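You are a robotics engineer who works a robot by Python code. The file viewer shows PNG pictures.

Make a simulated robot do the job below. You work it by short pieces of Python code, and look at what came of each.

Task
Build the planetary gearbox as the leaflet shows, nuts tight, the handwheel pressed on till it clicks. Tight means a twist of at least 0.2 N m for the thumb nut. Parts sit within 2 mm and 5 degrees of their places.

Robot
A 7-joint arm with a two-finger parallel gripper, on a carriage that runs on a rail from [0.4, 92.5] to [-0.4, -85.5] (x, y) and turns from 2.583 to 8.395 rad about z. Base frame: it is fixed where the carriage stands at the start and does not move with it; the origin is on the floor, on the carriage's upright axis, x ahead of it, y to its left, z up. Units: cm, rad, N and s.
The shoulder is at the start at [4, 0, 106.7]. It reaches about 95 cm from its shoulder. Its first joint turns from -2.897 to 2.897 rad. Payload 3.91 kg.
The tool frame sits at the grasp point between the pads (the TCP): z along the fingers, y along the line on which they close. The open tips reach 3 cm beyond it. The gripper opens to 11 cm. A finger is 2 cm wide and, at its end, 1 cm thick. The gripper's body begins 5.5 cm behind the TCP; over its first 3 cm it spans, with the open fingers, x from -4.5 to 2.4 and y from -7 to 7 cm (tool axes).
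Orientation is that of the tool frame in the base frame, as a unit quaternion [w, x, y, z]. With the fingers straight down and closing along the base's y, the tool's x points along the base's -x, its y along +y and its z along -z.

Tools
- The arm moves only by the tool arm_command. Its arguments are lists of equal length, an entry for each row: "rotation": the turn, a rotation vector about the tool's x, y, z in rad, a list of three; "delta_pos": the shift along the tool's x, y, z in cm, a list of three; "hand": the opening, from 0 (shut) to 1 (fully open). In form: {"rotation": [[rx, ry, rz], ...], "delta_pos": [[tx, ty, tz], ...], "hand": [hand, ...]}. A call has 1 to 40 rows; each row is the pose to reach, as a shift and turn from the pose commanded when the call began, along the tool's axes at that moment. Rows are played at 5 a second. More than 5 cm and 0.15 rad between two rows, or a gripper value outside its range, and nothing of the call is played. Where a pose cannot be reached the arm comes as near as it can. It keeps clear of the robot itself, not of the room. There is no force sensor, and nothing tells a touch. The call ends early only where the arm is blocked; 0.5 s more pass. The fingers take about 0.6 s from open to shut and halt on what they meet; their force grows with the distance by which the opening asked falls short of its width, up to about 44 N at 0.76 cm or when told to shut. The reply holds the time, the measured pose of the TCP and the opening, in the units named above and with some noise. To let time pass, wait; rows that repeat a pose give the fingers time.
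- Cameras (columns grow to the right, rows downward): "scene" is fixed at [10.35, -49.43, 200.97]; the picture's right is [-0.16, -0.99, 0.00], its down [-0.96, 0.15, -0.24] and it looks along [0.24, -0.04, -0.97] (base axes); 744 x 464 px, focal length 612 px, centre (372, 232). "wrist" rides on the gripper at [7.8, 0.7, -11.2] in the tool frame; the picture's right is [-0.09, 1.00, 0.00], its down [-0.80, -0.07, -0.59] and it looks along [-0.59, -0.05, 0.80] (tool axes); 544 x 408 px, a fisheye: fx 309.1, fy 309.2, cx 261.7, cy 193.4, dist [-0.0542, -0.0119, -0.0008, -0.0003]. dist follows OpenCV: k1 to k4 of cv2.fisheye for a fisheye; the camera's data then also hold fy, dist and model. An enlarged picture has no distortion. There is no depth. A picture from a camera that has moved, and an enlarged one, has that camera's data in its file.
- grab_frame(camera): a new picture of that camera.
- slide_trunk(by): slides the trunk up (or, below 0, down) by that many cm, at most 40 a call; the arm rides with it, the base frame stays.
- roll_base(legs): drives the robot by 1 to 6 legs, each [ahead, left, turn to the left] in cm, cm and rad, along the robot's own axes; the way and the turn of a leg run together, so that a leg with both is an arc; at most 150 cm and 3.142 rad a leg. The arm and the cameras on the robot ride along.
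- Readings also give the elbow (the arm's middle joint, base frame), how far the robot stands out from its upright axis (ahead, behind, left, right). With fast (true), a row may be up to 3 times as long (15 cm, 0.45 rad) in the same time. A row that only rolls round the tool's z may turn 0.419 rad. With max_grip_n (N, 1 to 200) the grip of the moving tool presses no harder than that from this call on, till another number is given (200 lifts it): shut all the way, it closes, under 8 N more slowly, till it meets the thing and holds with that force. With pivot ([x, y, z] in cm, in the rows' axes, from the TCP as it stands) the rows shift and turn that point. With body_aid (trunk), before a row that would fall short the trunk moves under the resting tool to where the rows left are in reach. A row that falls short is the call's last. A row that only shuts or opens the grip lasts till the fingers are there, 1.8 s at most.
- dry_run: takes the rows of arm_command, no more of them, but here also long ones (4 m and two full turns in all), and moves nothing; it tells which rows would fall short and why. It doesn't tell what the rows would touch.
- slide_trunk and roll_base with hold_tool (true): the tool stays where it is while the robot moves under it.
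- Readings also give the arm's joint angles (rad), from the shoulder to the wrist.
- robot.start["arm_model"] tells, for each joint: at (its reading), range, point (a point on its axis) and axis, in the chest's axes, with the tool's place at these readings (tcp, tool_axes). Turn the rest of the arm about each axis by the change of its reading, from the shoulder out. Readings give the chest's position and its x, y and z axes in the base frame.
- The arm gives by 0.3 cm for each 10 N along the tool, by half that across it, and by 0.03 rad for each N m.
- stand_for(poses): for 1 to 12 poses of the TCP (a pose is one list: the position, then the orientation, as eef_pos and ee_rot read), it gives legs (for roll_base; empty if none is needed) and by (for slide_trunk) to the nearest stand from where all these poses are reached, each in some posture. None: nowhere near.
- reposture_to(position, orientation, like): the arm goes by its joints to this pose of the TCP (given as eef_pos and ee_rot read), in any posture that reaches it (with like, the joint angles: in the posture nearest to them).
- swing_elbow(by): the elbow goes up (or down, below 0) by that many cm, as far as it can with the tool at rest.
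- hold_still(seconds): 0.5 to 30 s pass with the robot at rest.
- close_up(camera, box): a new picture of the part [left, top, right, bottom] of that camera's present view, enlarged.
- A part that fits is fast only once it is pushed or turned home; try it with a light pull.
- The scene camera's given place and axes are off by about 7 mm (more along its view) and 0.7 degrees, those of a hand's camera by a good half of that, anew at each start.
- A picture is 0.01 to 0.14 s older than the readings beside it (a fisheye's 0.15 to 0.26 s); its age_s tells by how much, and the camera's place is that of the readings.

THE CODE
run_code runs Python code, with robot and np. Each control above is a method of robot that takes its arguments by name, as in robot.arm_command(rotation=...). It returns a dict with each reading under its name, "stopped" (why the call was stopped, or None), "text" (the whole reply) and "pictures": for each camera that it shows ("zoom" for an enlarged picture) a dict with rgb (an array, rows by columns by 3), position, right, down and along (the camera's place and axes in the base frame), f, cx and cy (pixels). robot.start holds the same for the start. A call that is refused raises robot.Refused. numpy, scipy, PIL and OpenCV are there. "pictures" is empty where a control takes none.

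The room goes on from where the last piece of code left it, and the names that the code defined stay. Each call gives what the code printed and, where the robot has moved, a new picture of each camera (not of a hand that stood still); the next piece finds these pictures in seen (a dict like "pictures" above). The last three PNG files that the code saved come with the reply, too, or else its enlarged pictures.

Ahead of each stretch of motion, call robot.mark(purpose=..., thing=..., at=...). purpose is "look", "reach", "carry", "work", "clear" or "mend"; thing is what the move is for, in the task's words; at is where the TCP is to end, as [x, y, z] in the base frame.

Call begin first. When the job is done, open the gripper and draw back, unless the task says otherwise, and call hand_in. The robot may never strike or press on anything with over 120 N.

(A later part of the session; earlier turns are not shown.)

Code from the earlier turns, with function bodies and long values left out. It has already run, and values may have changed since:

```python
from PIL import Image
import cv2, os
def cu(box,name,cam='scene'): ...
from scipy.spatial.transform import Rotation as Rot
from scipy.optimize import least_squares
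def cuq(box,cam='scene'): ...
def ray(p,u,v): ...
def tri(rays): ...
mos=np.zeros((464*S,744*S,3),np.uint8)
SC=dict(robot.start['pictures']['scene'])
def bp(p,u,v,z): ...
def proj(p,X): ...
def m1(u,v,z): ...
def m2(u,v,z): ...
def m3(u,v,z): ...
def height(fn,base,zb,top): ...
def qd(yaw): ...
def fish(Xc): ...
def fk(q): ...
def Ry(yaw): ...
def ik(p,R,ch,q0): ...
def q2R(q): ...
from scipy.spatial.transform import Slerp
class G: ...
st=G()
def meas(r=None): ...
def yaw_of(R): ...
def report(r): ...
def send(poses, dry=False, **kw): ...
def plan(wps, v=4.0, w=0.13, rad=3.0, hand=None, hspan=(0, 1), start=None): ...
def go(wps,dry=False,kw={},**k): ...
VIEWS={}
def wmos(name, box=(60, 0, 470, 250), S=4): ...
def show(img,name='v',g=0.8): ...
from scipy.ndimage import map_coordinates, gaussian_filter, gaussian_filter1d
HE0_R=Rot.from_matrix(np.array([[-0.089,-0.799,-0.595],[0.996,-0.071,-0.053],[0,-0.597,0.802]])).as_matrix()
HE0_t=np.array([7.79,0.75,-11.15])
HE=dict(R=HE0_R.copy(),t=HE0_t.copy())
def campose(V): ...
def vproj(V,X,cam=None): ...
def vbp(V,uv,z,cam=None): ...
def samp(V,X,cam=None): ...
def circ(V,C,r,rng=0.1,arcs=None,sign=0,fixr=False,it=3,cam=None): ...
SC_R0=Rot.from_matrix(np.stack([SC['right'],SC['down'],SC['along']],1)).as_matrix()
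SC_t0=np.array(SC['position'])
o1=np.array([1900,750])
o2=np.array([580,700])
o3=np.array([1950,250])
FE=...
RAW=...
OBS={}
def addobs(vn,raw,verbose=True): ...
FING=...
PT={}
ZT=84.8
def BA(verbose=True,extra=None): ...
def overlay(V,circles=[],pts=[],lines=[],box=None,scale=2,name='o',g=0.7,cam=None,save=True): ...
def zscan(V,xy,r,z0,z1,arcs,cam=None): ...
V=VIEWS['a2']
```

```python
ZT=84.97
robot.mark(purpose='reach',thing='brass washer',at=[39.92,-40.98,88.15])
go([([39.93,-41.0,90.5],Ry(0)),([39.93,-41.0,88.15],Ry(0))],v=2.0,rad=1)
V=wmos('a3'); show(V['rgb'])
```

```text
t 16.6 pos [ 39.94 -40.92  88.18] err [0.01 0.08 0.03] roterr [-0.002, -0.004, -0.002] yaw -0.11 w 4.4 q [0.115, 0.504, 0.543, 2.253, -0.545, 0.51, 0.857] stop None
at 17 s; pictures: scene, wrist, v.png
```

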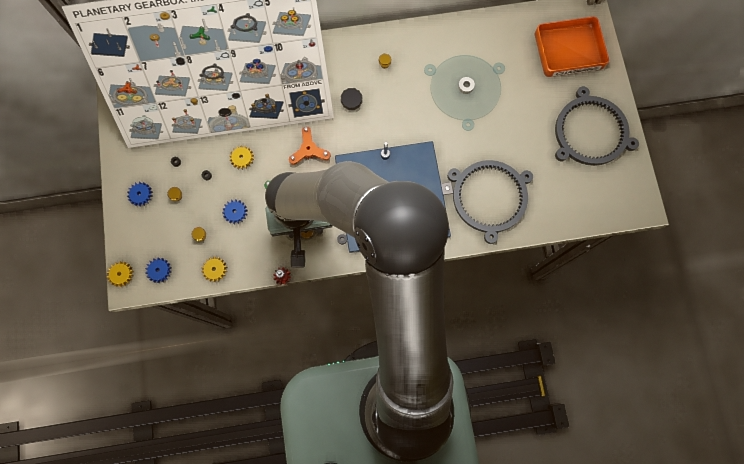

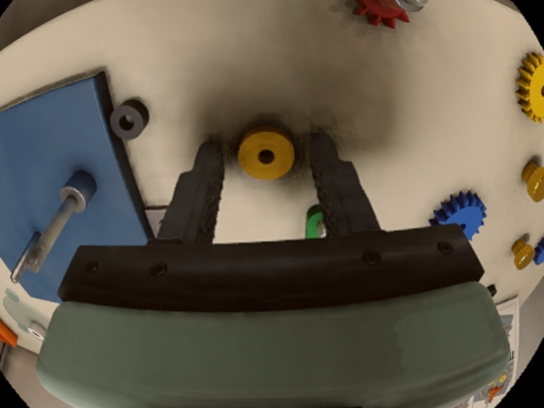

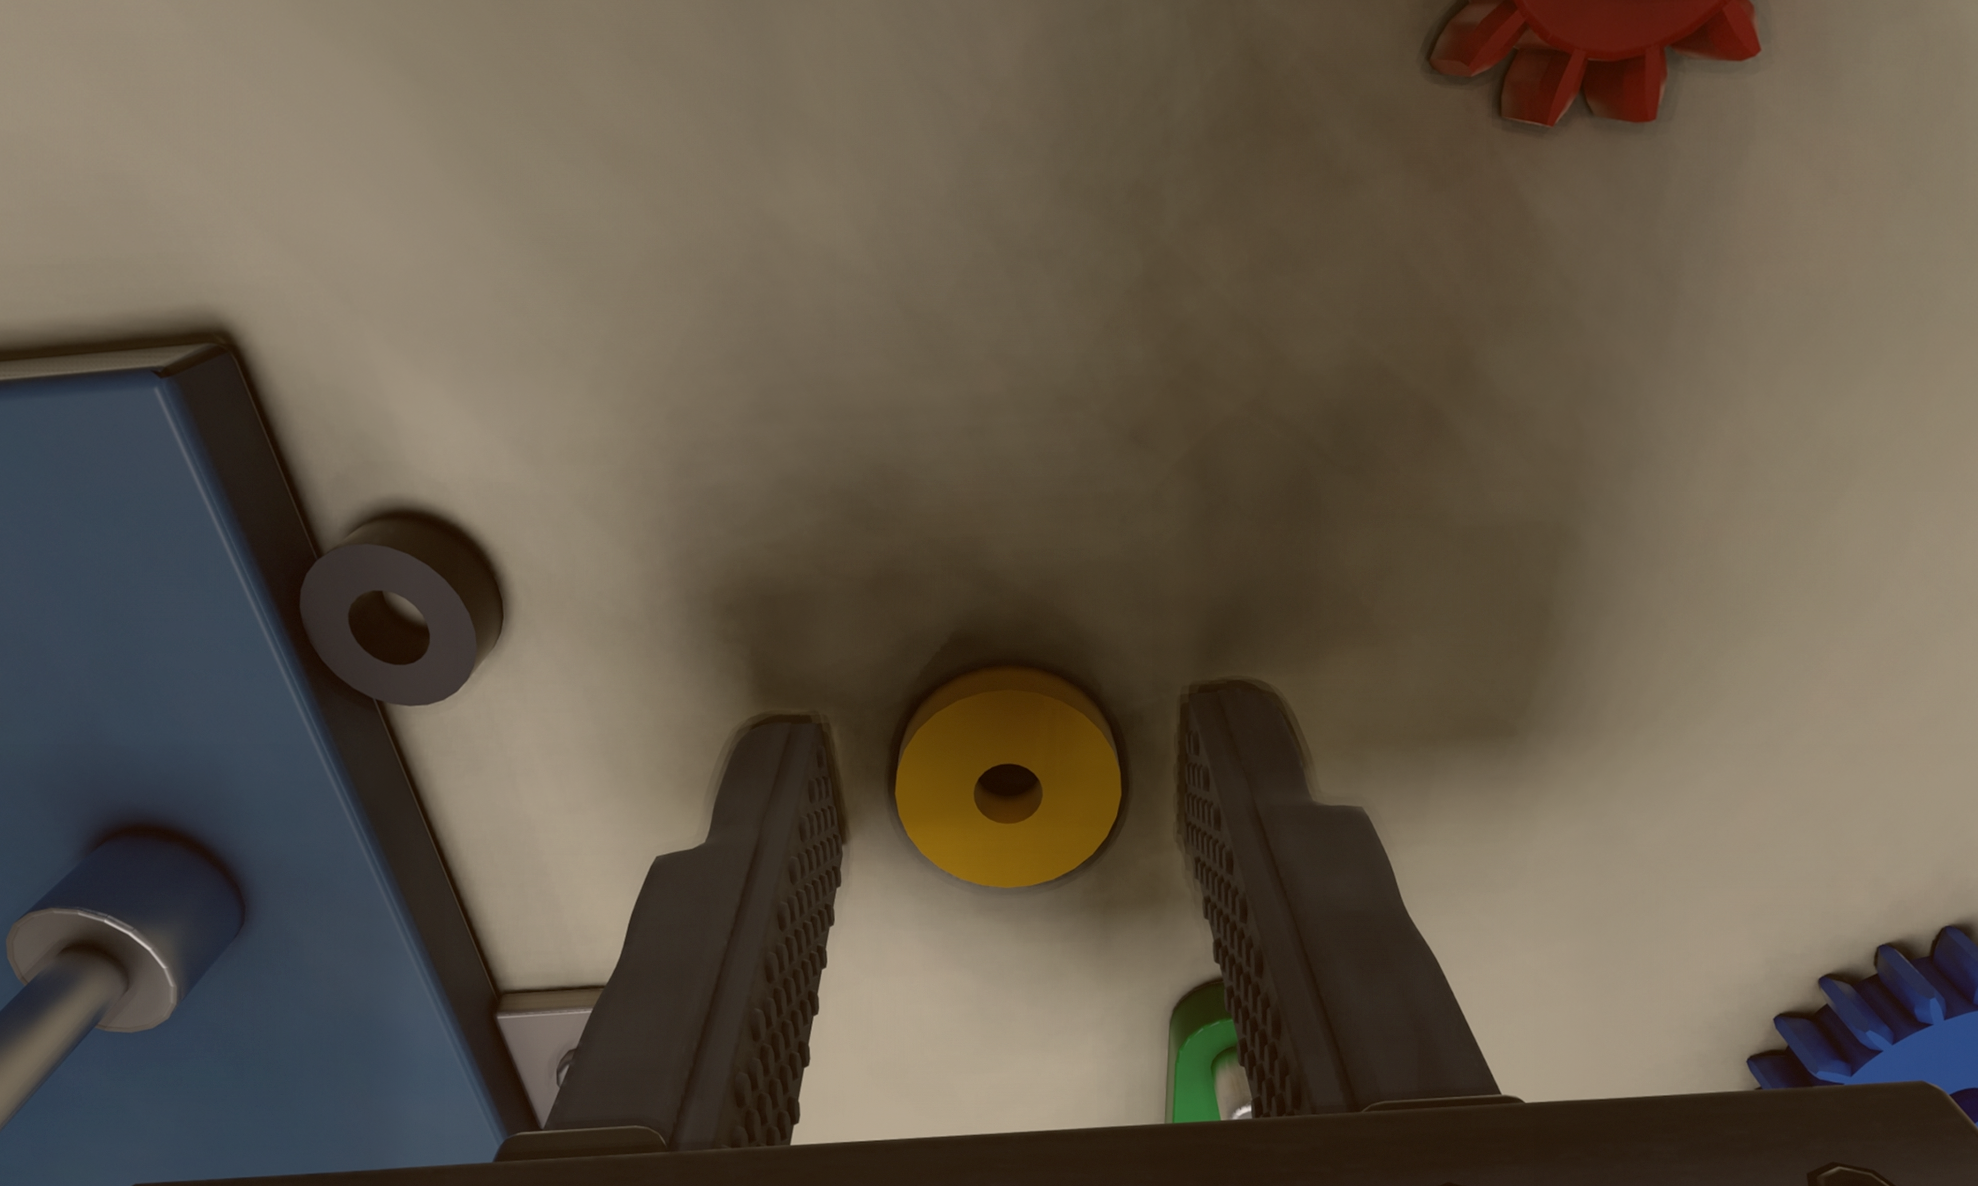

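```python
def grip(n=20,h=0.0,rows=1):
    return send([(st.p.copy(),st.R.copy(),h)]*rows,max_grip_n=n)
grip(20)
V=wmos('a4')
robot.mark(purpose='carry',thing='brass washer',at=[44.15,-58.7,89.45])
go([([39.93,-41.0,98],Ry(0)),([44.15,-58.72,98],Ry(0)),([44.15,-58.72,95.0],Ry(0))],rad=2)
V=wmos('a5'); show(V['rgb'])
```

```text
t 17.8 pos [ 39.92 -40.93  88.14] err [-0.01  0.07 -0.01] roterr [-0.002, -0.004, -0.002] yaw -0.11 w 2.72 q [0.115, 0.504, 0.543, 2.255, -0.545, 0.508, 0.859] stop None
t 20.2 pos [ 44.08 -58.74  94.87] err [-0.07 -0.02 -0.13] roterr [0.0, 0.0, 0.0] yaw 0.00 w 2.71 q [0.656, 0.389, 0.635, 2.161, -0.358, 0.693, 0.222] stop None
at 20 s; pictures: scene, wrist, v.png
```

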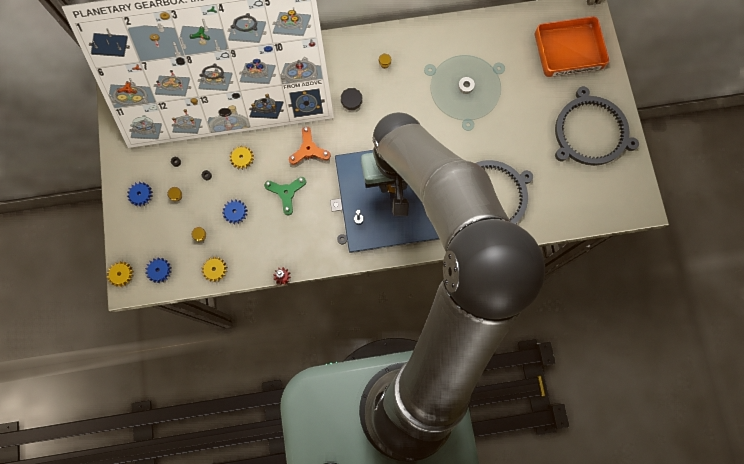

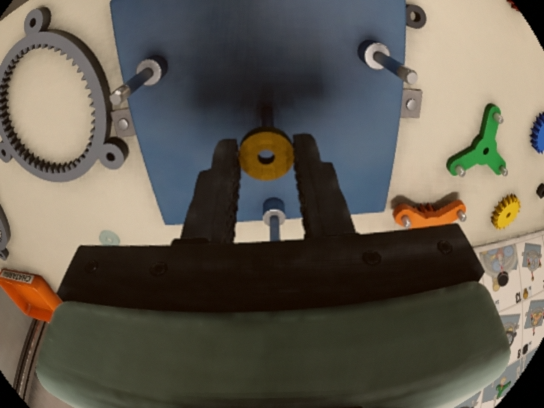

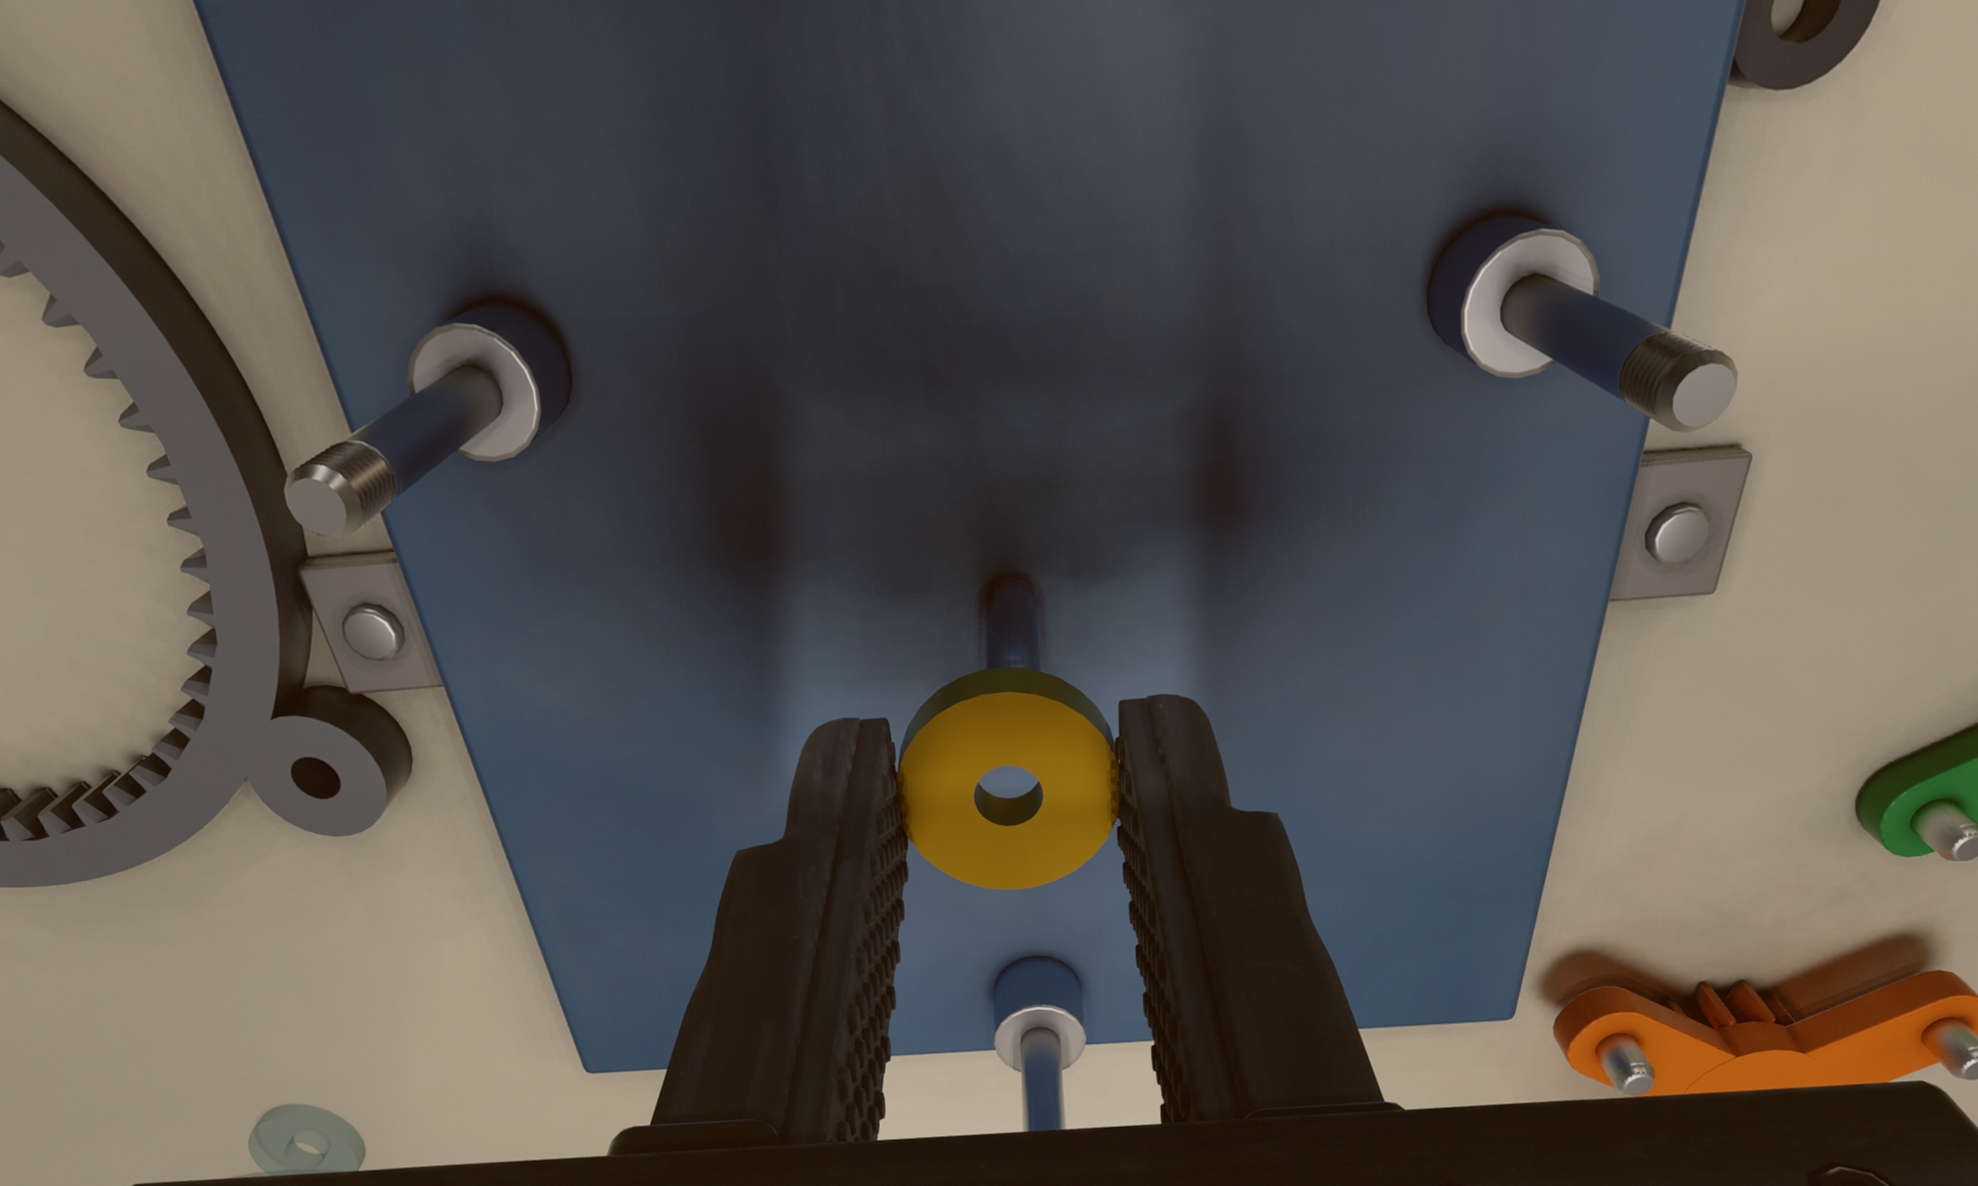

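```python
FE.update(shA=(2.98,0),shB=(2.98,0),shC=(2.98,0),boltC=(.6,0),stA=(7.95,.31),stB=(7.95,.31),stC=(7.95,.31),gp0=(1.9,0),gp1=(1.9,0),gp2=(1.9,0),g=(.8,.42),s3=(.9,.435))
addobs('a3',dict(w=(1008,793),s3=(389,627)))
addobs('a5',dict(stB=(1703,394),stC=(318,504),boltB=(1680,533),boltC=(369,633),r1a=(315,778),gp2=(1967,849),op2=(1637,1082)))
addobs('S0',dict(boltC=np.array((785,376))+o1))
def shoulder(vn,k,arcs):
    V=VIEWS[vn]; C,r,e,_=circ(V,[*PT['st'+k][:2],87.95],0.88,0.12,arcs=arcs)
    print(vn,k,C,r,e); OBS[vn]['sh'+k]=(vproj(V,C)[0],0.8)
    return (C,r)
cs=[shoulder('a5','B',[(100,300)]),shoulder('a5','C',[(50,250)]),shoulder('a5','A',[(40,320)])]
overlay(VIEWS['a5'],cs,scale=1.5)
for vn in['a0','a1','a2']: shoulder(vn,'B',[(30,240)])
for k in 'ABC': shoulder('S0',k,[(50,310)])
```

```text
a3 w [-0.32   0.833] r 0.426 e 0.0015
a3 s3 [-0.182  0.9  ] r 0.436 e 0.0015
a5 stB [0.52  0.974] r 0.289 e 0.0029
a5 stC [-1.965  2.314] r 0.289 e 0.0031
a5 r1a [ 0.293 -0.218] r 0.421 e 0.0017
a5 B [ 39.878 -51.608  87.95 ] 0.8412235423435577 0.004764274309695702
a5 C [ 40.153 -65.891  87.95 ] 0.8995450181577634 0.011788795924802219
a5 A [ 52.439 -58.793  87.95 ] 0.8321798286651313 0.01814727431600475
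a0 B [ 40.018 -51.456  87.95 ] 0.8322070382003947 0.004450384532280638
a1 B [ 40.017 -51.454  87.95 ] 0.8326264480396851 0.0037731733907809223
a2 B [ 40.046 -51.49   87.95 ] 0.8921920805524177 0.005845893146479875
S0 A [ 52.373 -58.74   87.95 ] 0.8572327418702316 0.008786124551534262
S0 B [ 40.038 -51.477  87.95 ] 0.8353943835309335 0.005627280024477897
S0 C [ 39.874 -65.841  87.95 ] 0.8552863941287915 0.008383010518576638
at 20 s; pictures: o.png
```

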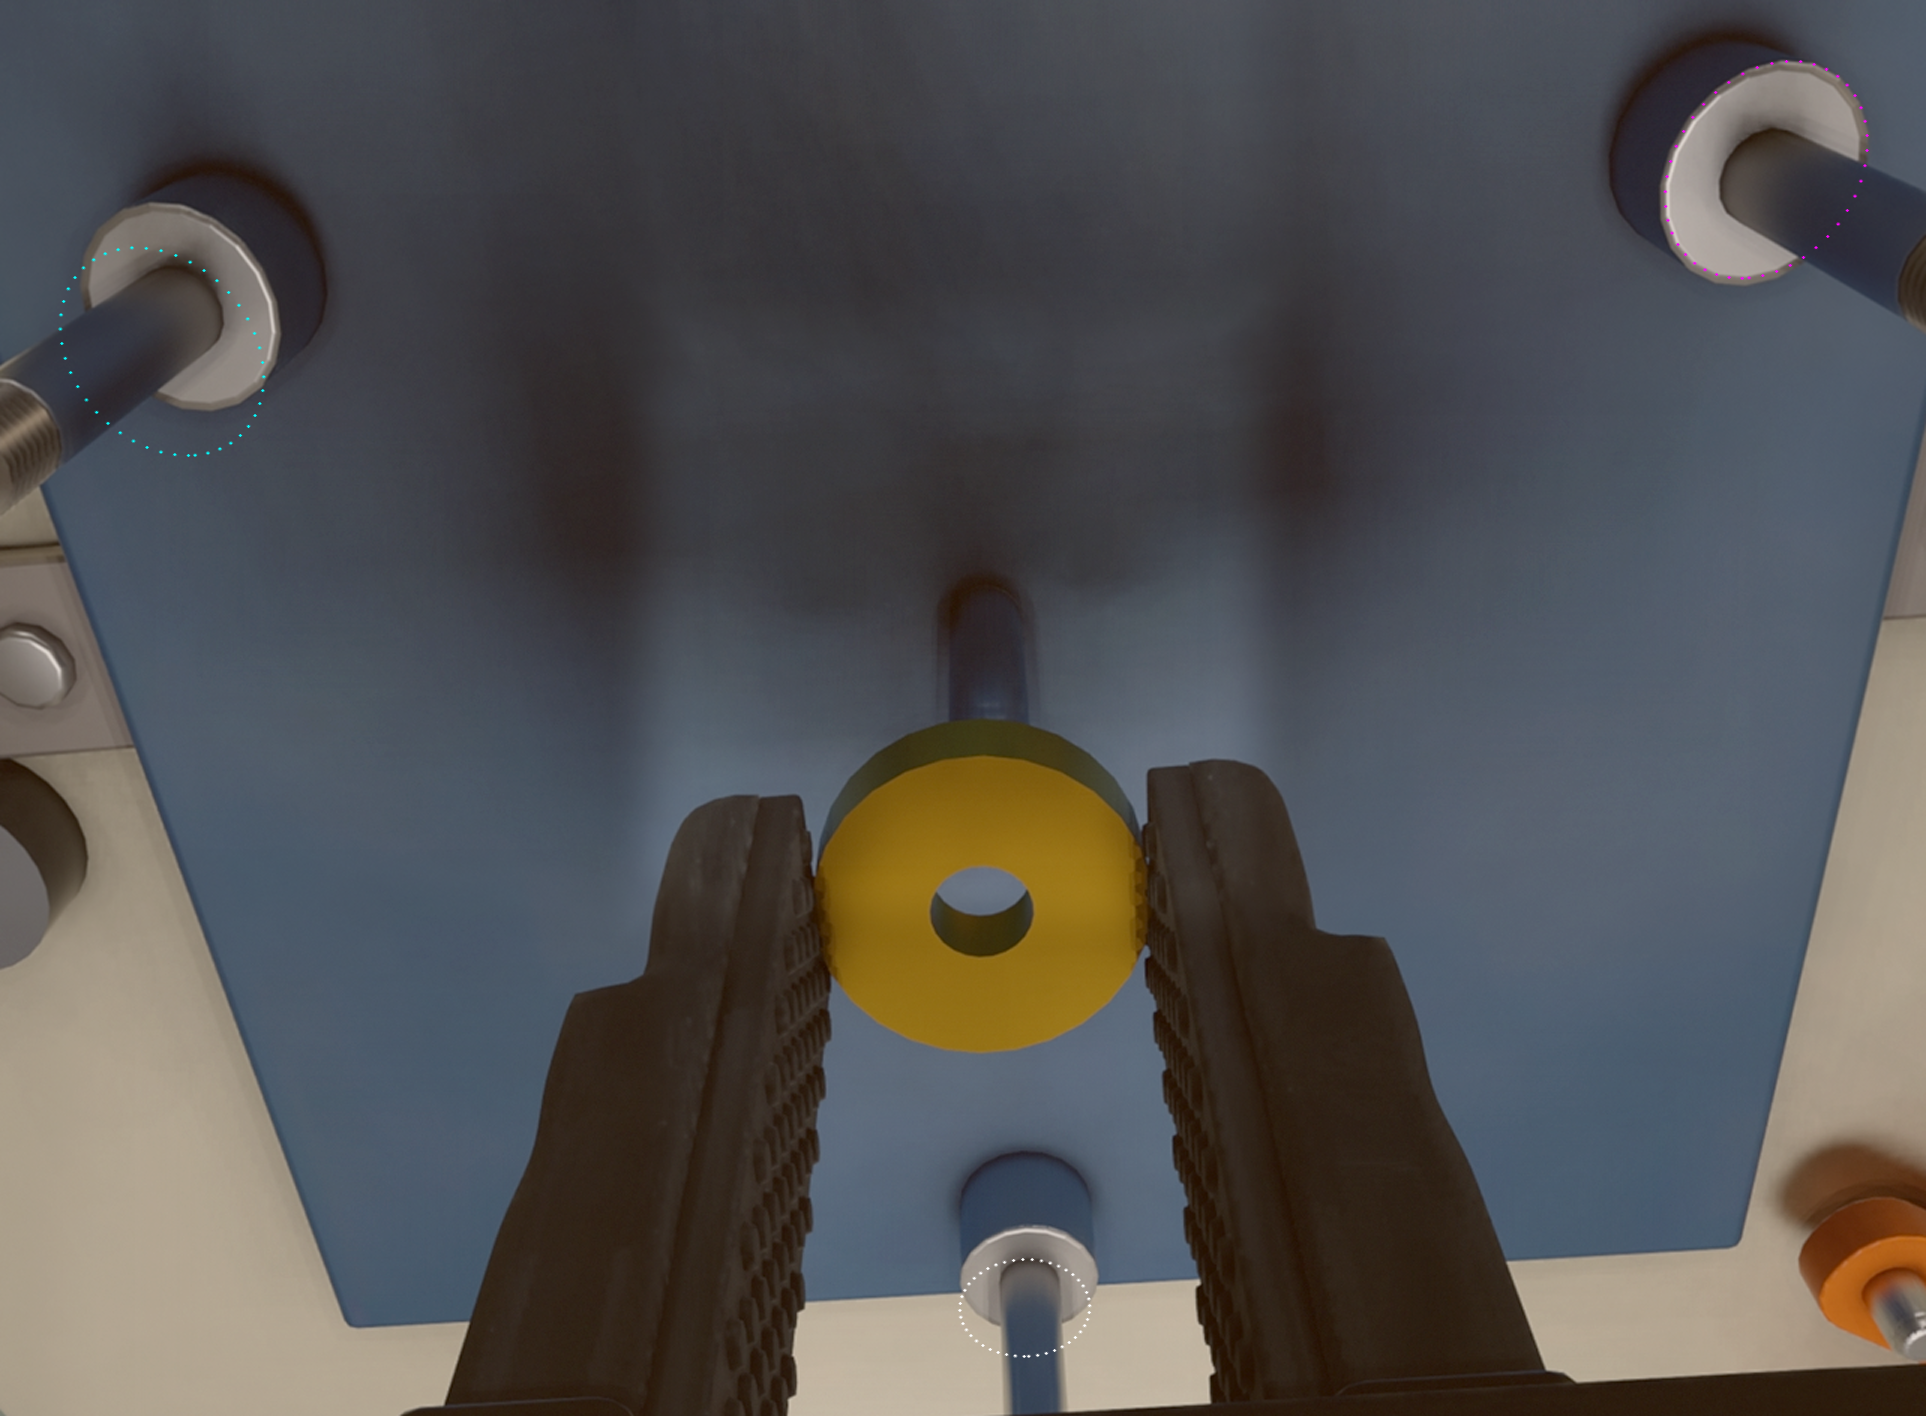

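```python
for vn in OBS:
    for k in 'ABC': OBS[vn].pop('sh'+k,None)
s=BA()
```

```text
S0 rms 0.28 []
a0 rms 0.47 [('boltB', [-0.8, -1.3])]
a1 rms 0.49 [('gp0', [-1.8, -0.2])]
a2 rms 0.55 []
a3 rms 0.03 []
a5 rms 0.58 [('gp2', [0.6, -1.8])]
HE [-0.1357, -0.3133, 0.2875, 0.0011, 0.0053, -0.0028] [0.0441, 0.037, 0.0648, 0.002, 0.0019, 0.0016]
SC [-0.035 -0.053  0.528  0.004  0.008 -0.003] [0.26  0.294 0.205 0.002 0.002 0.002]
finger [ 0.946 -0.946  3.     0.082] [0.014 0.014 0.01  0.021]
a0 [-0.1086, -0.0196, -0.0698, 0.0004, -0.0001, -0.0007]
a1 [0.0182, -0.0294, -0.1068, -0.0004, -0.0012, -0.0002]
a2 [0.0353, 0.0785, 0.0764, 0.0, 0.0002, -0.0007]
a3 [-0.0117, -0.0162, -0.0203, 0.0, -0.0, -0.0001]
a5 [0.0276, 0.0067, 0.4008, 0.0001, 0.0013, 0.0013]
ax [ 44.089 -58.615  91.078] [0.051 0.032 0.082]
b1 [ 45.91  -27.724  86.16 ] [0.058 0.044 0.088]
b2 [ 36.695 -11.948  86.16 ] [0.071 0.068 0.089]
b3 [52.545 -9.553 86.16 ] [0.081 0.075 0.089]
boltB [ 44.142 -47.466  85.585] [0.049 0.031 0.082]
boltC [ 43.957 -69.781  85.701] [0.074 0.075 0.145]
cov [ 64.672 -77.582  86.97 ] [0.953 0.497 2.   ]
g [ 48.242 -38.15   85.834] [0.057 0.034 0.089]
gp0 [ 44.497 -38.022  86.83 ] [0.053 0.034 0.084]
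gp1 [ 50.228 -34.972  86.829] [0.055 0.035 0.083]
gp2 [ 50.01  -41.464  86.831] [0.053 0.034 0.083]
o [ 56.097 -43.837  87.19 ] [0.065 0.039 0.092]
op0 [ 59.828 -43.916  88.19 ] [0.06  0.046 0.087]
op1 [ 54.277 -40.543  88.19 ] [0.062 0.037 0.087]
op2 [ 54.133 -47.039  88.19 ] [0.061 0.037 0.086]
r1a [ 46.379 -71.535  86.203] [0.07  0.063 0.11 ]
r1b [ 43.632 -85.621  86.203] [0.084 0.093 0.11 ]
r1c [ 32.806 -76.219  86.203] [0.068 0.07  0.11 ]
r2a [  59.489 -101.001   86.203] [0.123 0.144 0.11 ]
r2b [  47.013 -108.067   86.203] [0.118 0.161 0.11 ]
r2c [ 47.145 -93.73   86.203] [0.098 0.116 0.11 ]
red [ 31.738 -35.27   89.6  ] [0.048 0.056 0.216]
s1 [ 58.215 -17.127  85.873] [0.08  0.07  0.082]
s2 [ 54.355 -22.927  85.873] [0.07  0.058 0.082]
s3 [ 37.054 -47.647  85.873] [0.045 0.029 0.081]
stA [ 52.36  -58.688  92.909] [0.058 0.036 0.075]
stB [ 40.004 -51.435  92.909] [0.044 0.025 0.074]
stC [ 39.899 -65.761  92.908] [0.054 0.04  0.075]
w [ 39.881 -40.947  85.666] [0.052 0.027 0.094]
y1 [ 56.896 -30.309  86.159] [0.069 0.047 0.089]
y2 [ 35.148 -22.567  86.16 ] [0.057 0.052 0.089]
y3 [37.123 -4.667 86.16 ] [0.081 0.081 0.089]
at 20 s; pictures: none, as the robot has not moved
```

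```python
r=robot.grab_frame(camera='wrist'); print({k:v for k,v in r['pictures']['wrist'].items() if k in('age_s','position')})
V=wmos('a5b')
for c in [(1703,394),(318,504),(1008,796),(315,778)]:
    A=VIEWS['a5']['rgb'][c[1]-64:c[1]+64,c[0]-64:c[0]+64].mean(2);B=V['rgb'][c[1]-64:c[1]+64,c[0]-64:c[0]+64].mean(2)
    print(c,cv2.phaseCorrelate(A,B,cv2.createHanningWindow((128,128),cv2.CV_64F)))
```

```text
{'position': array([ 36.4 , -58.02, 106.01]), 'age_s': 0.184}
(1703, 394) ((-0.06993153208497915, 0.012745449990383406), 0.8756060616036654)
(318, 504) ((-0.03401708906164913, -0.055256389449013454), 0.8849630761464438)
(1008, 796) ((0.0024067198662649503, -0.030395631190913264), 0.885770905869474)
(315, 778) ((-0.04308340722501214, 0.02973580967531575), 0.8477260260286503)
at 20 s; pictures: 174_zoom.png, 175_zoom.png, 176_zoom.png
```

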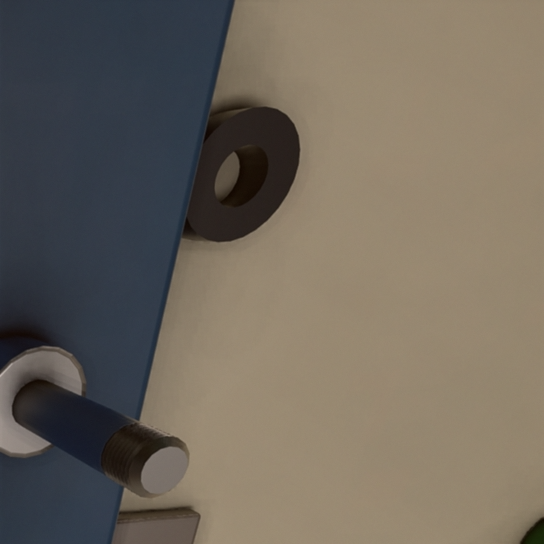

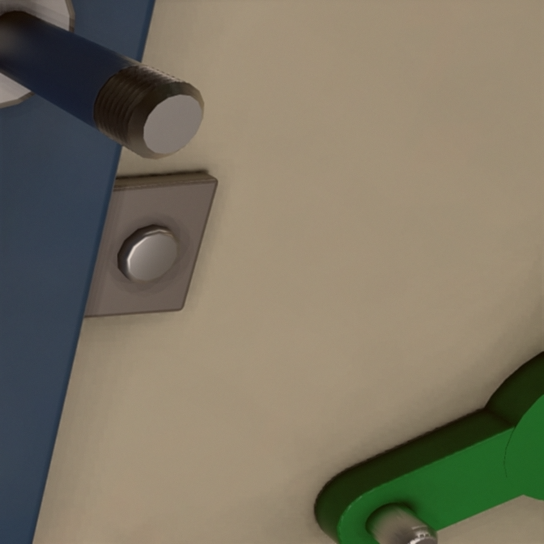

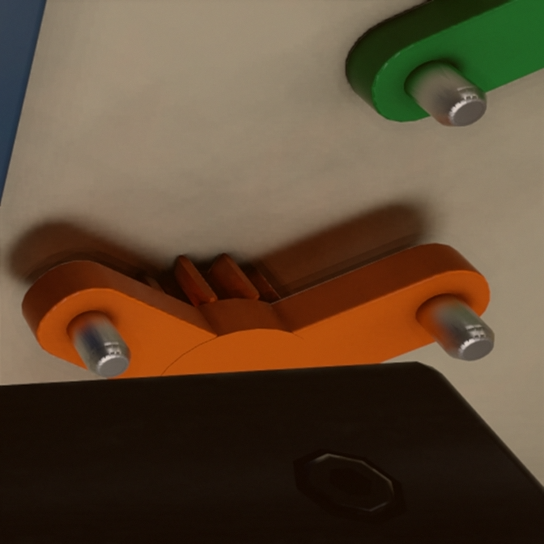

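```python
import time
def cmp(a,b,cs):
    for c in cs:
        A=VIEWS[a]['rgb'][c[1]-64:c[1]+64,c[0]-64:c[0]+64].mean(2);B=VIEWS[b]['rgb'][c[1]-64:c[1]+64,c[0]-64:c[0]+64].mean(2)
        print(c,cv2.phaseCorrelate(A,B,cv2.createHanningWindow((128,128),cv2.CV_64F)))
time.sleep(0.6)
r=robot.grab_frame(camera='wrist'); print({k:v for k,v in r['pictures']['wrist'].items() if k in('age_s','position')})
V=wmos('a5c'); cmp('a5','a5c',[(1703,394),(318,504)])
r=robot.hold_still(seconds=0.5); report(r)
V=wmos('a5d'); cmp('a5','a5d',[(1703,394),(318,504)])
overlay(V,[(PT['stB'],.3),(PT['stC'],.3)],scale=1)
```

```text
{'position': array([ 36.4 , -58.02, 106.01]), 'age_s': 0.184}
(1703, 394) ((-0.0173738741280971, -0.030247352828055796), 0.9011969424076317)
(318, 504) ((-0.04798230280887594, -0.027847794531652426), 0.8709702929551564)
t 20.7 pos [ 44.07 -58.72  94.91] err [-0.08  0.   -0.09] roterr [0.0, -0.002, 0.0] yaw 0.00 w 2.71 q [0.656, 0.387, 0.635, 2.161, -0.358, 0.693, 0.222] stop None
(1703, 394) ((18.532664210114646, 4.815763382198753), 0.6708092615443573)
(318, 504) ((-22.99910068938958, 8.759854502632159), 0.7820134984224354)
at 21 s; pictures: scene, wrist, o.png
```

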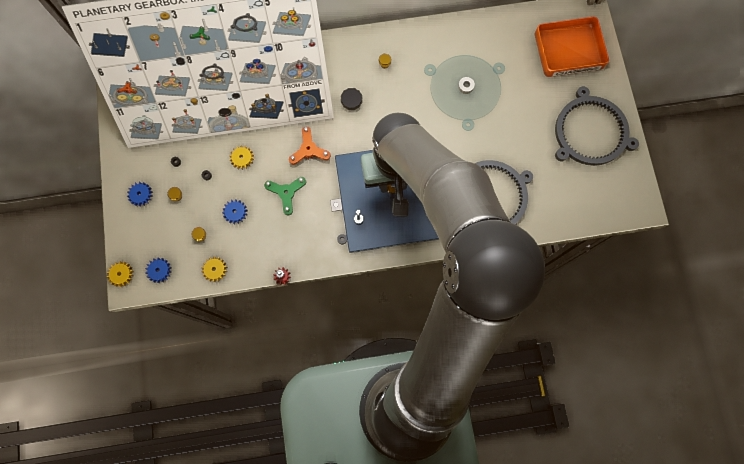

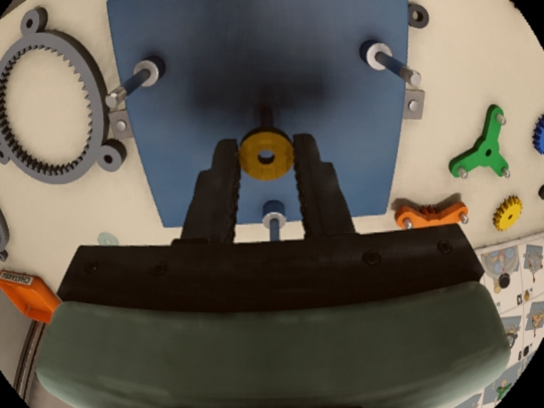

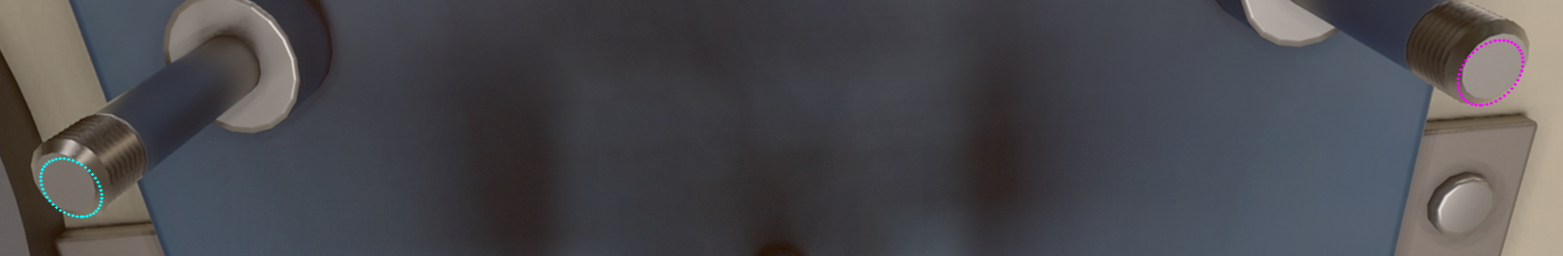

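```python
for v in ['a0','a2','a3','a5']: VIEWS[v]['sig']=0.4
VIEWS['a0']['sigr']=0.003
addobs('a4',dict(s3=(389,629)))
addobs('a5d',dict(stB=(1722,399),stC=(295,513),r1a=(303,787)))
def BA(verbose=True,extra=None):
    same=[['y1','y2','y3','b1','b2','b3'],['gp0','gp1','gp2'],['op0','op1','op2'],['stA','stB','stC'],['shA','shB','shC'],['s1','s2','s3'],['boltB','boltC'],['r1a','r1b','r1c','r2a','r2b','r2c']]
    tris=[(['gp0','gp1','gp2'],3.75),(['op0','op1','op2'],3.75),(['stA','stB','stC'],None)]
    names=sorted({k for v in OBS.values() for k in v}); wv=[v for v in OBS if not VIEWS[v].get('scene')]
    P0=[]
    for k in names:
        if k in PT and abs(PT[k][2]-ZT-FE[k][0])<1: P0.append(PT[k])
        else:
            vn=[v for v in OBS if k in OBS[v]][0]; P0.append(vbp(VIEWS[vn],OBS[vn][k][0],ZT+FE[k][0])[0])
    x0=np.r_[np.zeros(12),1,-1,3,0.05,np.zeros(6*len(wv)),np.ravel(P0)]
    n0=16+6*len(wv); zpri=np.array([ZT+FE[k][0] for k in names])
    def unpack(x):
        heR=Rot.from_rotvec(x[3:6]).as_matrix()@HE0_R; het=HE0_t+x[:3]
        cams={v:(SC_t0+x[6:9],Rot.from_rotvec(x[9:12]).as_matrix()@SC_R0) for v in OBS if VIEWS[v].get('scene')}
        dR=Rot.from_rotvec(x[16:n0].reshape(-1,6)[:,3:]).as_matrix()
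        for i,v in enumerate(wv):
            d=x[16+6*i:22+6*i]; V=VIEWS[v]; R=dR[i]@V['R']
            cams[v]=(V['p']+d[:3]+R@het,R@heR)
        return het,heR,cams,dict(zip(names,x[n0:].reshape(-1,3)))
    def f(x,dbg=False):
        het,heR,cams,pts=unpack(x); res=[x[:3]/0.4,x[3:6]/0.007,x[6:9]/0.7,x[9:12]/0.012,[(x[12]+x[13])/0.02,(x[15]-.05)/0.05,(x[14]-3)/0.01],(x[n0+2::3]-zpri)/2]
        for i,v in enumerate(wv):
            d=x[16+6*i:22+6*i]; res+=[d[:3]/VIEWS[v].get('sig',0.03),d[3:]/VIEWS[v].get('sigr',0.0012)]
        for v in OBS:
            ks=list(OBS[v]); 
            if not ks: continue
            e=vproj(VIEWS[v],np.array([pts[k] for k in ks]),cams[v])-np.array([OBS[v][k][0] for k in ks])
            res.append((e/np.array([OBS[v][k][1] for k in ks])[:,None]).ravel())
            if dbg: print(v,'rms %.2f'%np.sqrt((e**2).mean()),[(k,ee.round(1).tolist()) for k,ee in zip(ks,e) if np.linalg.norm(ee)>1.5])
        for g in same:
            z=np.array([pts[k][2] for k in g if k in pts])
            if len(z): res.append((z-z.mean())/0.005)
        for g,r in tris:
            d=np.array([np.linalg.norm(pts[g[i]]-pts[g[i-1]]) for i in range(3)])/3**.5
            res.append((d-(r or d.mean()))/0.004)
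        res.append((pts['ax'][:2]-np.mean([pts[k][:2] for k in['stA','stB','stC']],0))/0.005)
        for k in 'ABC':
            if 'sh'+k in pts: res.append((pts['sh'+k][:2]-pts['st'+k][:2])/0.003)
        if extra: res.append(extra(pts))
        for s,far,w,uv in FING:
            X=np.array([x[12+far],(w/2+x[15])*(1 if s=='R' else -1),x[14]])
            e=vproj(VIEWS['a0'],X,(het,heR))[0]-uv; res.append(e/1.5)
        return np.concatenate(res)
    s=least_squares(f,x0,loss='soft_l1',f_scale=2.0,x_scale='jac')
    het,heR,cams,pts=unpack(s.x); HE.update(t=het,R=heR); PT.update(pts)
    for v in cams: VIEWS[v]['cam']=cams[v]
    cov=np.linalg.inv(s.jac.T@s.jac); sd=np.sqrt(np.diag(cov))
    f(s.x,verbose)
    print('HE',s.x[:6].round(4).tolist(),sd[:6].round(4).tolist());print('SC',s.x[6:12],sd[6:12]);print('finger',s.x[12:16],sd[12:16])
    if verbose:
        for i,v in enumerate(wv): print(v,s.x[16+6*i:22+6*i].round(4).tolist())
        for i,k in enumerate(names): print(k,pts[k],sd[n0+3*i:n0+3*i+3])
    return s
s=BA(False)
def shoulder(vn,k,arcs,add=True):
    V=VIEWS[vn]; C,r,e,_=circ(V,[*PT['st'+k][:2],87.97],0.88,0.08,arcs=arcs,sign=-1)
    print(vn,k,C-[*PT['st'+k][:2],0],r,e)
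    if add: OBS[vn]['sh'+k]=(vproj(V,C)[0],0.8)
    return (C,r)
for vn in['a5','a5d']:
    cs=[shoulder(vn,'B',[(100,300)],False),shoulder(vn,'C',[(50,250)],False),shoulder(vn,'A',[(40,320)],False)]
V=VIEWS['a5d']
im=[overlay(V,[([*PT['st'+k][:2],87.97],.9),([*PT['st'+k][:2],87.97],.4),([*PT['st'+k][:2],86.17],.9)],box=np.r_[vproj(V,[*PT['st'+k][:2],87.3])[0]-110,vproj(V,[*PT['st'+k][:2],87.3])[0]+110].astype(int),scale=3,save=False) for k in 'CAB']
Image.fromarray(np.hstack(im)).save('o.png')
```

```text
a4 s3 [-4.676  0.359] r 0.436 e 0.0016
a5d stB [0.906 1.037] r 0.299 e 0.0018
a5d stC [-2.15   2.933] r 0.300 e 0.0032
a5d r1a [ 0.281 -0.119] r 0.430 e 0.0031
HE [-0.1334, -0.2979, 0.2939, 0.0017, 0.005, -0.0019] [0.0442, 0.0351, 0.0652, 0.0018, 0.0019, 0.0015]
SC [-0.21   0.131  0.64   0.003  0.007 -0.004] [0.25  0.27  0.191 0.002 0.002 0.002]
finger [ 0.946 -0.946  3.     0.081] [0.014 0.014 0.01  0.021]
a5 B [-0.03   0.016 87.97 ] 0.8645953918992045 0.005064786927505449
a5 C [-0.053  0.042 87.97 ] 0.8377933457549205 0.006911340002428268
a5 A [ 0.008 -0.002 87.97 ] 0.8960918550906715 0.004591757662611605
a5d B [-0.029  0.017 87.97 ] 0.8632928594504115 0.004857138393400129
a5d C [-0.045  0.044 87.97 ] 0.8451263258033156 0.007726539793073704
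a5d A [ 0.014 -0.004 87.97 ] 0.8965095807028971 0.004811803856328786
at 21 s; pictures: o.png
```

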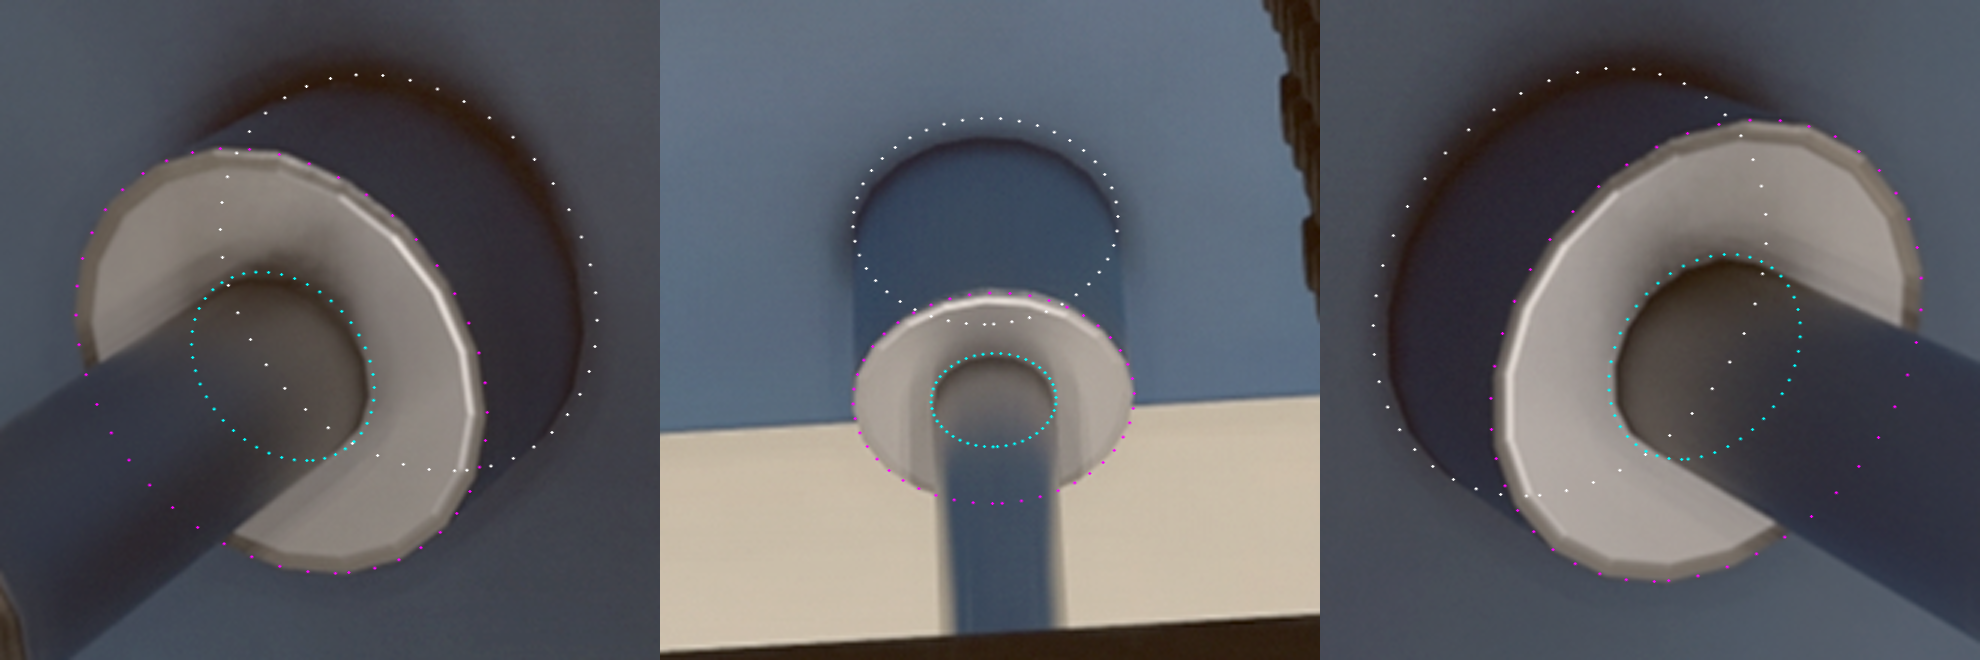

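```python
def circ3(V,C,r,rng=0.1,arcs=None,sign=0,cam=None):
    # known radius -> 3D centre (scale along the view ray)
    o=(cam or campose(V))[0]; C=np.array(C,float)
    for k in range(2):
        C2,r2,e,_=circ(V,C,r,rng,arcs=arcs,sign=sign,cam=cam)
        C=o+(C2-o)*r/r2; rng=0.05
    return C,e
V=VIEWS['a5d']; 
s=BA(True)
o,R=campose(V); tcp=o-R@HE['R'].T@HE['t']; print('tcp by camera',tcp,'read',V['p'])
print(circ3(V,tcp-[0,0,2.5],1.4,0.15),circ3(V,tcp-[0,0,2.5],.42,0.1))
print('plate top',zscan(V,PT['stA'],.89,85.8,87,[(150,210)]))
Vg=VIEWS['a4']; print(circ3(Vg,PT['w'],1.4,0.1), Vg['p'])
```

```text
S0 rms 0.30 []
a0 rms 0.46 [('boltB', [-0.9, -1.3])]
a1 rms 0.49 [('gp0', [-1.7, -0.1])]
a2 rms 0.53 [('boltB', [0.8, 1.3])]
a3 rms 0.00 []
a5 rms 0.60 [('gp2', [0.5, -1.9])]
a4 rms 0.14 []
a5d rms 0.08 []
HE [-0.1334, -0.2979, 0.2939, 0.0017, 0.005, -0.0019] [0.0442, 0.0351, 0.0652, 0.0018, 0.0019, 0.0015]
SC [-0.21   0.131  0.64   0.003  0.007 -0.004] [0.25  0.27  0.191 0.002 0.002 0.002]
finger [ 0.946 -0.946  3.     0.081] [0.014 0.014 0.01  0.021]
a0 [-0.1529, 0.0, -0.0022, 0.001, -0.0008, -0.001]
a1 [-0.017, -0.0063, -0.0349, -0.0, -0.0013, -0.0005]
a2 [0.0055, 0.1045, 0.1494, -0.0001, 0.0, -0.0013]
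a3 [-0.039, 0.0053, 0.0327, 0.0, -0.0, -0.0]
a5 [-0.0247, 0.0151, 0.4899, 0.0005, 0.001, 0.0013]
a4 [-0.0071, -0.0156, 0.0057, -0.0001, 0.0001, -0.0]
a5d [0.0275, 0.0218, 0.0202, -0.0002, 0.0005, -0.0001]
ax [ 44.049 -58.614  91.131] [0.048 0.03  0.076]
b1 [ 45.908 -27.704  86.218] [0.059 0.044 0.091]
b2 [ 36.7   -11.917  86.218] [0.072 0.065 0.091]
b3 [52.563 -9.536 86.218] [0.081 0.071 0.091]
boltB [ 44.11  -47.451  85.66 ] [0.048 0.03  0.078]
boltC [ 43.946 -69.836  85.66 ] [0.061 0.055 0.079]
cov [ 64.681 -77.648  86.97 ] [0.955 0.5   2.   ]
g [ 48.231 -38.136  85.892] [0.058 0.033 0.089]
gp0 [ 44.475 -38.006  86.906] [0.053 0.034 0.082]
gp1 [ 50.21  -34.963  86.905] [0.055 0.034 0.082]
gp2 [ 49.985 -41.454  86.907] [0.053 0.034 0.082]
o [ 56.092 -43.838  87.245] [0.063 0.038 0.09 ]
op0 [ 59.807 -43.919  88.265] [0.059 0.045 0.084]
op1 [ 54.261 -40.539  88.265] [0.061 0.036 0.084]
op2 [ 54.108 -47.034  88.265] [0.059 0.036 0.083]
r1a [ 46.342 -71.553  86.253] [0.065 0.059 0.095]
r1b [ 43.576 -85.656  86.253] [0.079 0.086 0.095]
r1c [ 32.744 -76.223  86.253] [0.064 0.065 0.095]
r2a [  59.447 -101.089   86.253] [0.115 0.134 0.095]
r2b [  46.942 -108.148   86.253] [0.11  0.149 0.095]
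r2c [ 47.087 -93.784  86.253] [0.091 0.108 0.095]
red [ 31.721 -35.228  89.615] [0.049 0.055 0.215]
s1 [ 58.24  -17.112  85.913] [0.08  0.065 0.082]
s2 [ 54.371 -22.911  85.913] [0.071 0.054 0.082]
s3 [ 37.027 -47.629  85.913] [0.045 0.029 0.082]
stA [ 52.33  -58.687  92.976] [0.055 0.035 0.071]
stB [ 39.964 -51.414  92.976] [0.043 0.024 0.07 ]
stC [ 39.846 -65.755  92.975] [0.051 0.037 0.071]
w [ 39.874 -40.925  85.685] [0.053 0.027 0.098]
y1 [ 56.904 -30.301  86.217] [0.069 0.046 0.091]
y2 [ 35.146 -22.537  86.218] [0.058 0.05  0.091]
y3 [37.136 -4.636 86.218] [0.08  0.077 0.091]
tcp by camera [ 44.097 -58.698  94.93 ] read [ 44.07 -58.72  94.91]
(array([ 44.121, -58.705,  92.339]), np.float64(0.0029283344998451543)) (array([ 43.931, -58.693,  92.672]), np.float64(0.001795915954302535))
plate top [(np.float64(86.25), np.float64(0.028)), (np.float64(86.36), np.float64(0.1)), (np.float64(86.46), np.float64(0.036))]
(array([ 39.923, -40.955,  85.593]), np.float64(0.003011909555103609)) [ 39.92 -40.93  88.14]
at 21 s; pictures: none, as the robot has not moved
```

```python
def ease(rows,start=None):
    a=rows[-2] if len(rows)>1 else (start or (st.p,st.R,st.hand)); b=rows[-1]
    sl=Slerp([0,1],Rot.from_matrix(np.array([a[1],b[1]])))
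    d=max(np.linalg.norm(a[0]-b[0]),25*np.linalg.norm(Rot.from_matrix(a[1].T@b[1]).as_rotvec()))
    ts=[0.8,0.985] if d>0.4 else [0.95]
    return rows[:-1]+[(a[0]+(b[0]-a[0])*t,sl(t).as_matrix(),b[2]) for t in ts]+[b]
def go(wps,dry=False,kw={},soft=True,**k):
    rows=plan(wps,**k)
    return send(ease(rows) if soft else rows,dry=dry,**kw)
AX=np.array([44.05,-58.614])
go([([44.12,-58.63,94.6],Ry(0)),([44.12,-58.63,89.6],Ry(0))],v=0.8,rad=0.2)
V=wmos('a6'); show(V['rgb'])
```

```text
t 22.7 pos [ 44.06 -58.68  89.52] err [-0.06 -0.05 -0.08] roterr [-0.002, -0.002, 0.0] yaw 0.00 w 2.71 q [0.56, 0.497, 0.532, 2.187, -0.469, 0.565, 0.321] stop None
at 23 s; pictures: scene, wrist, v.png
```

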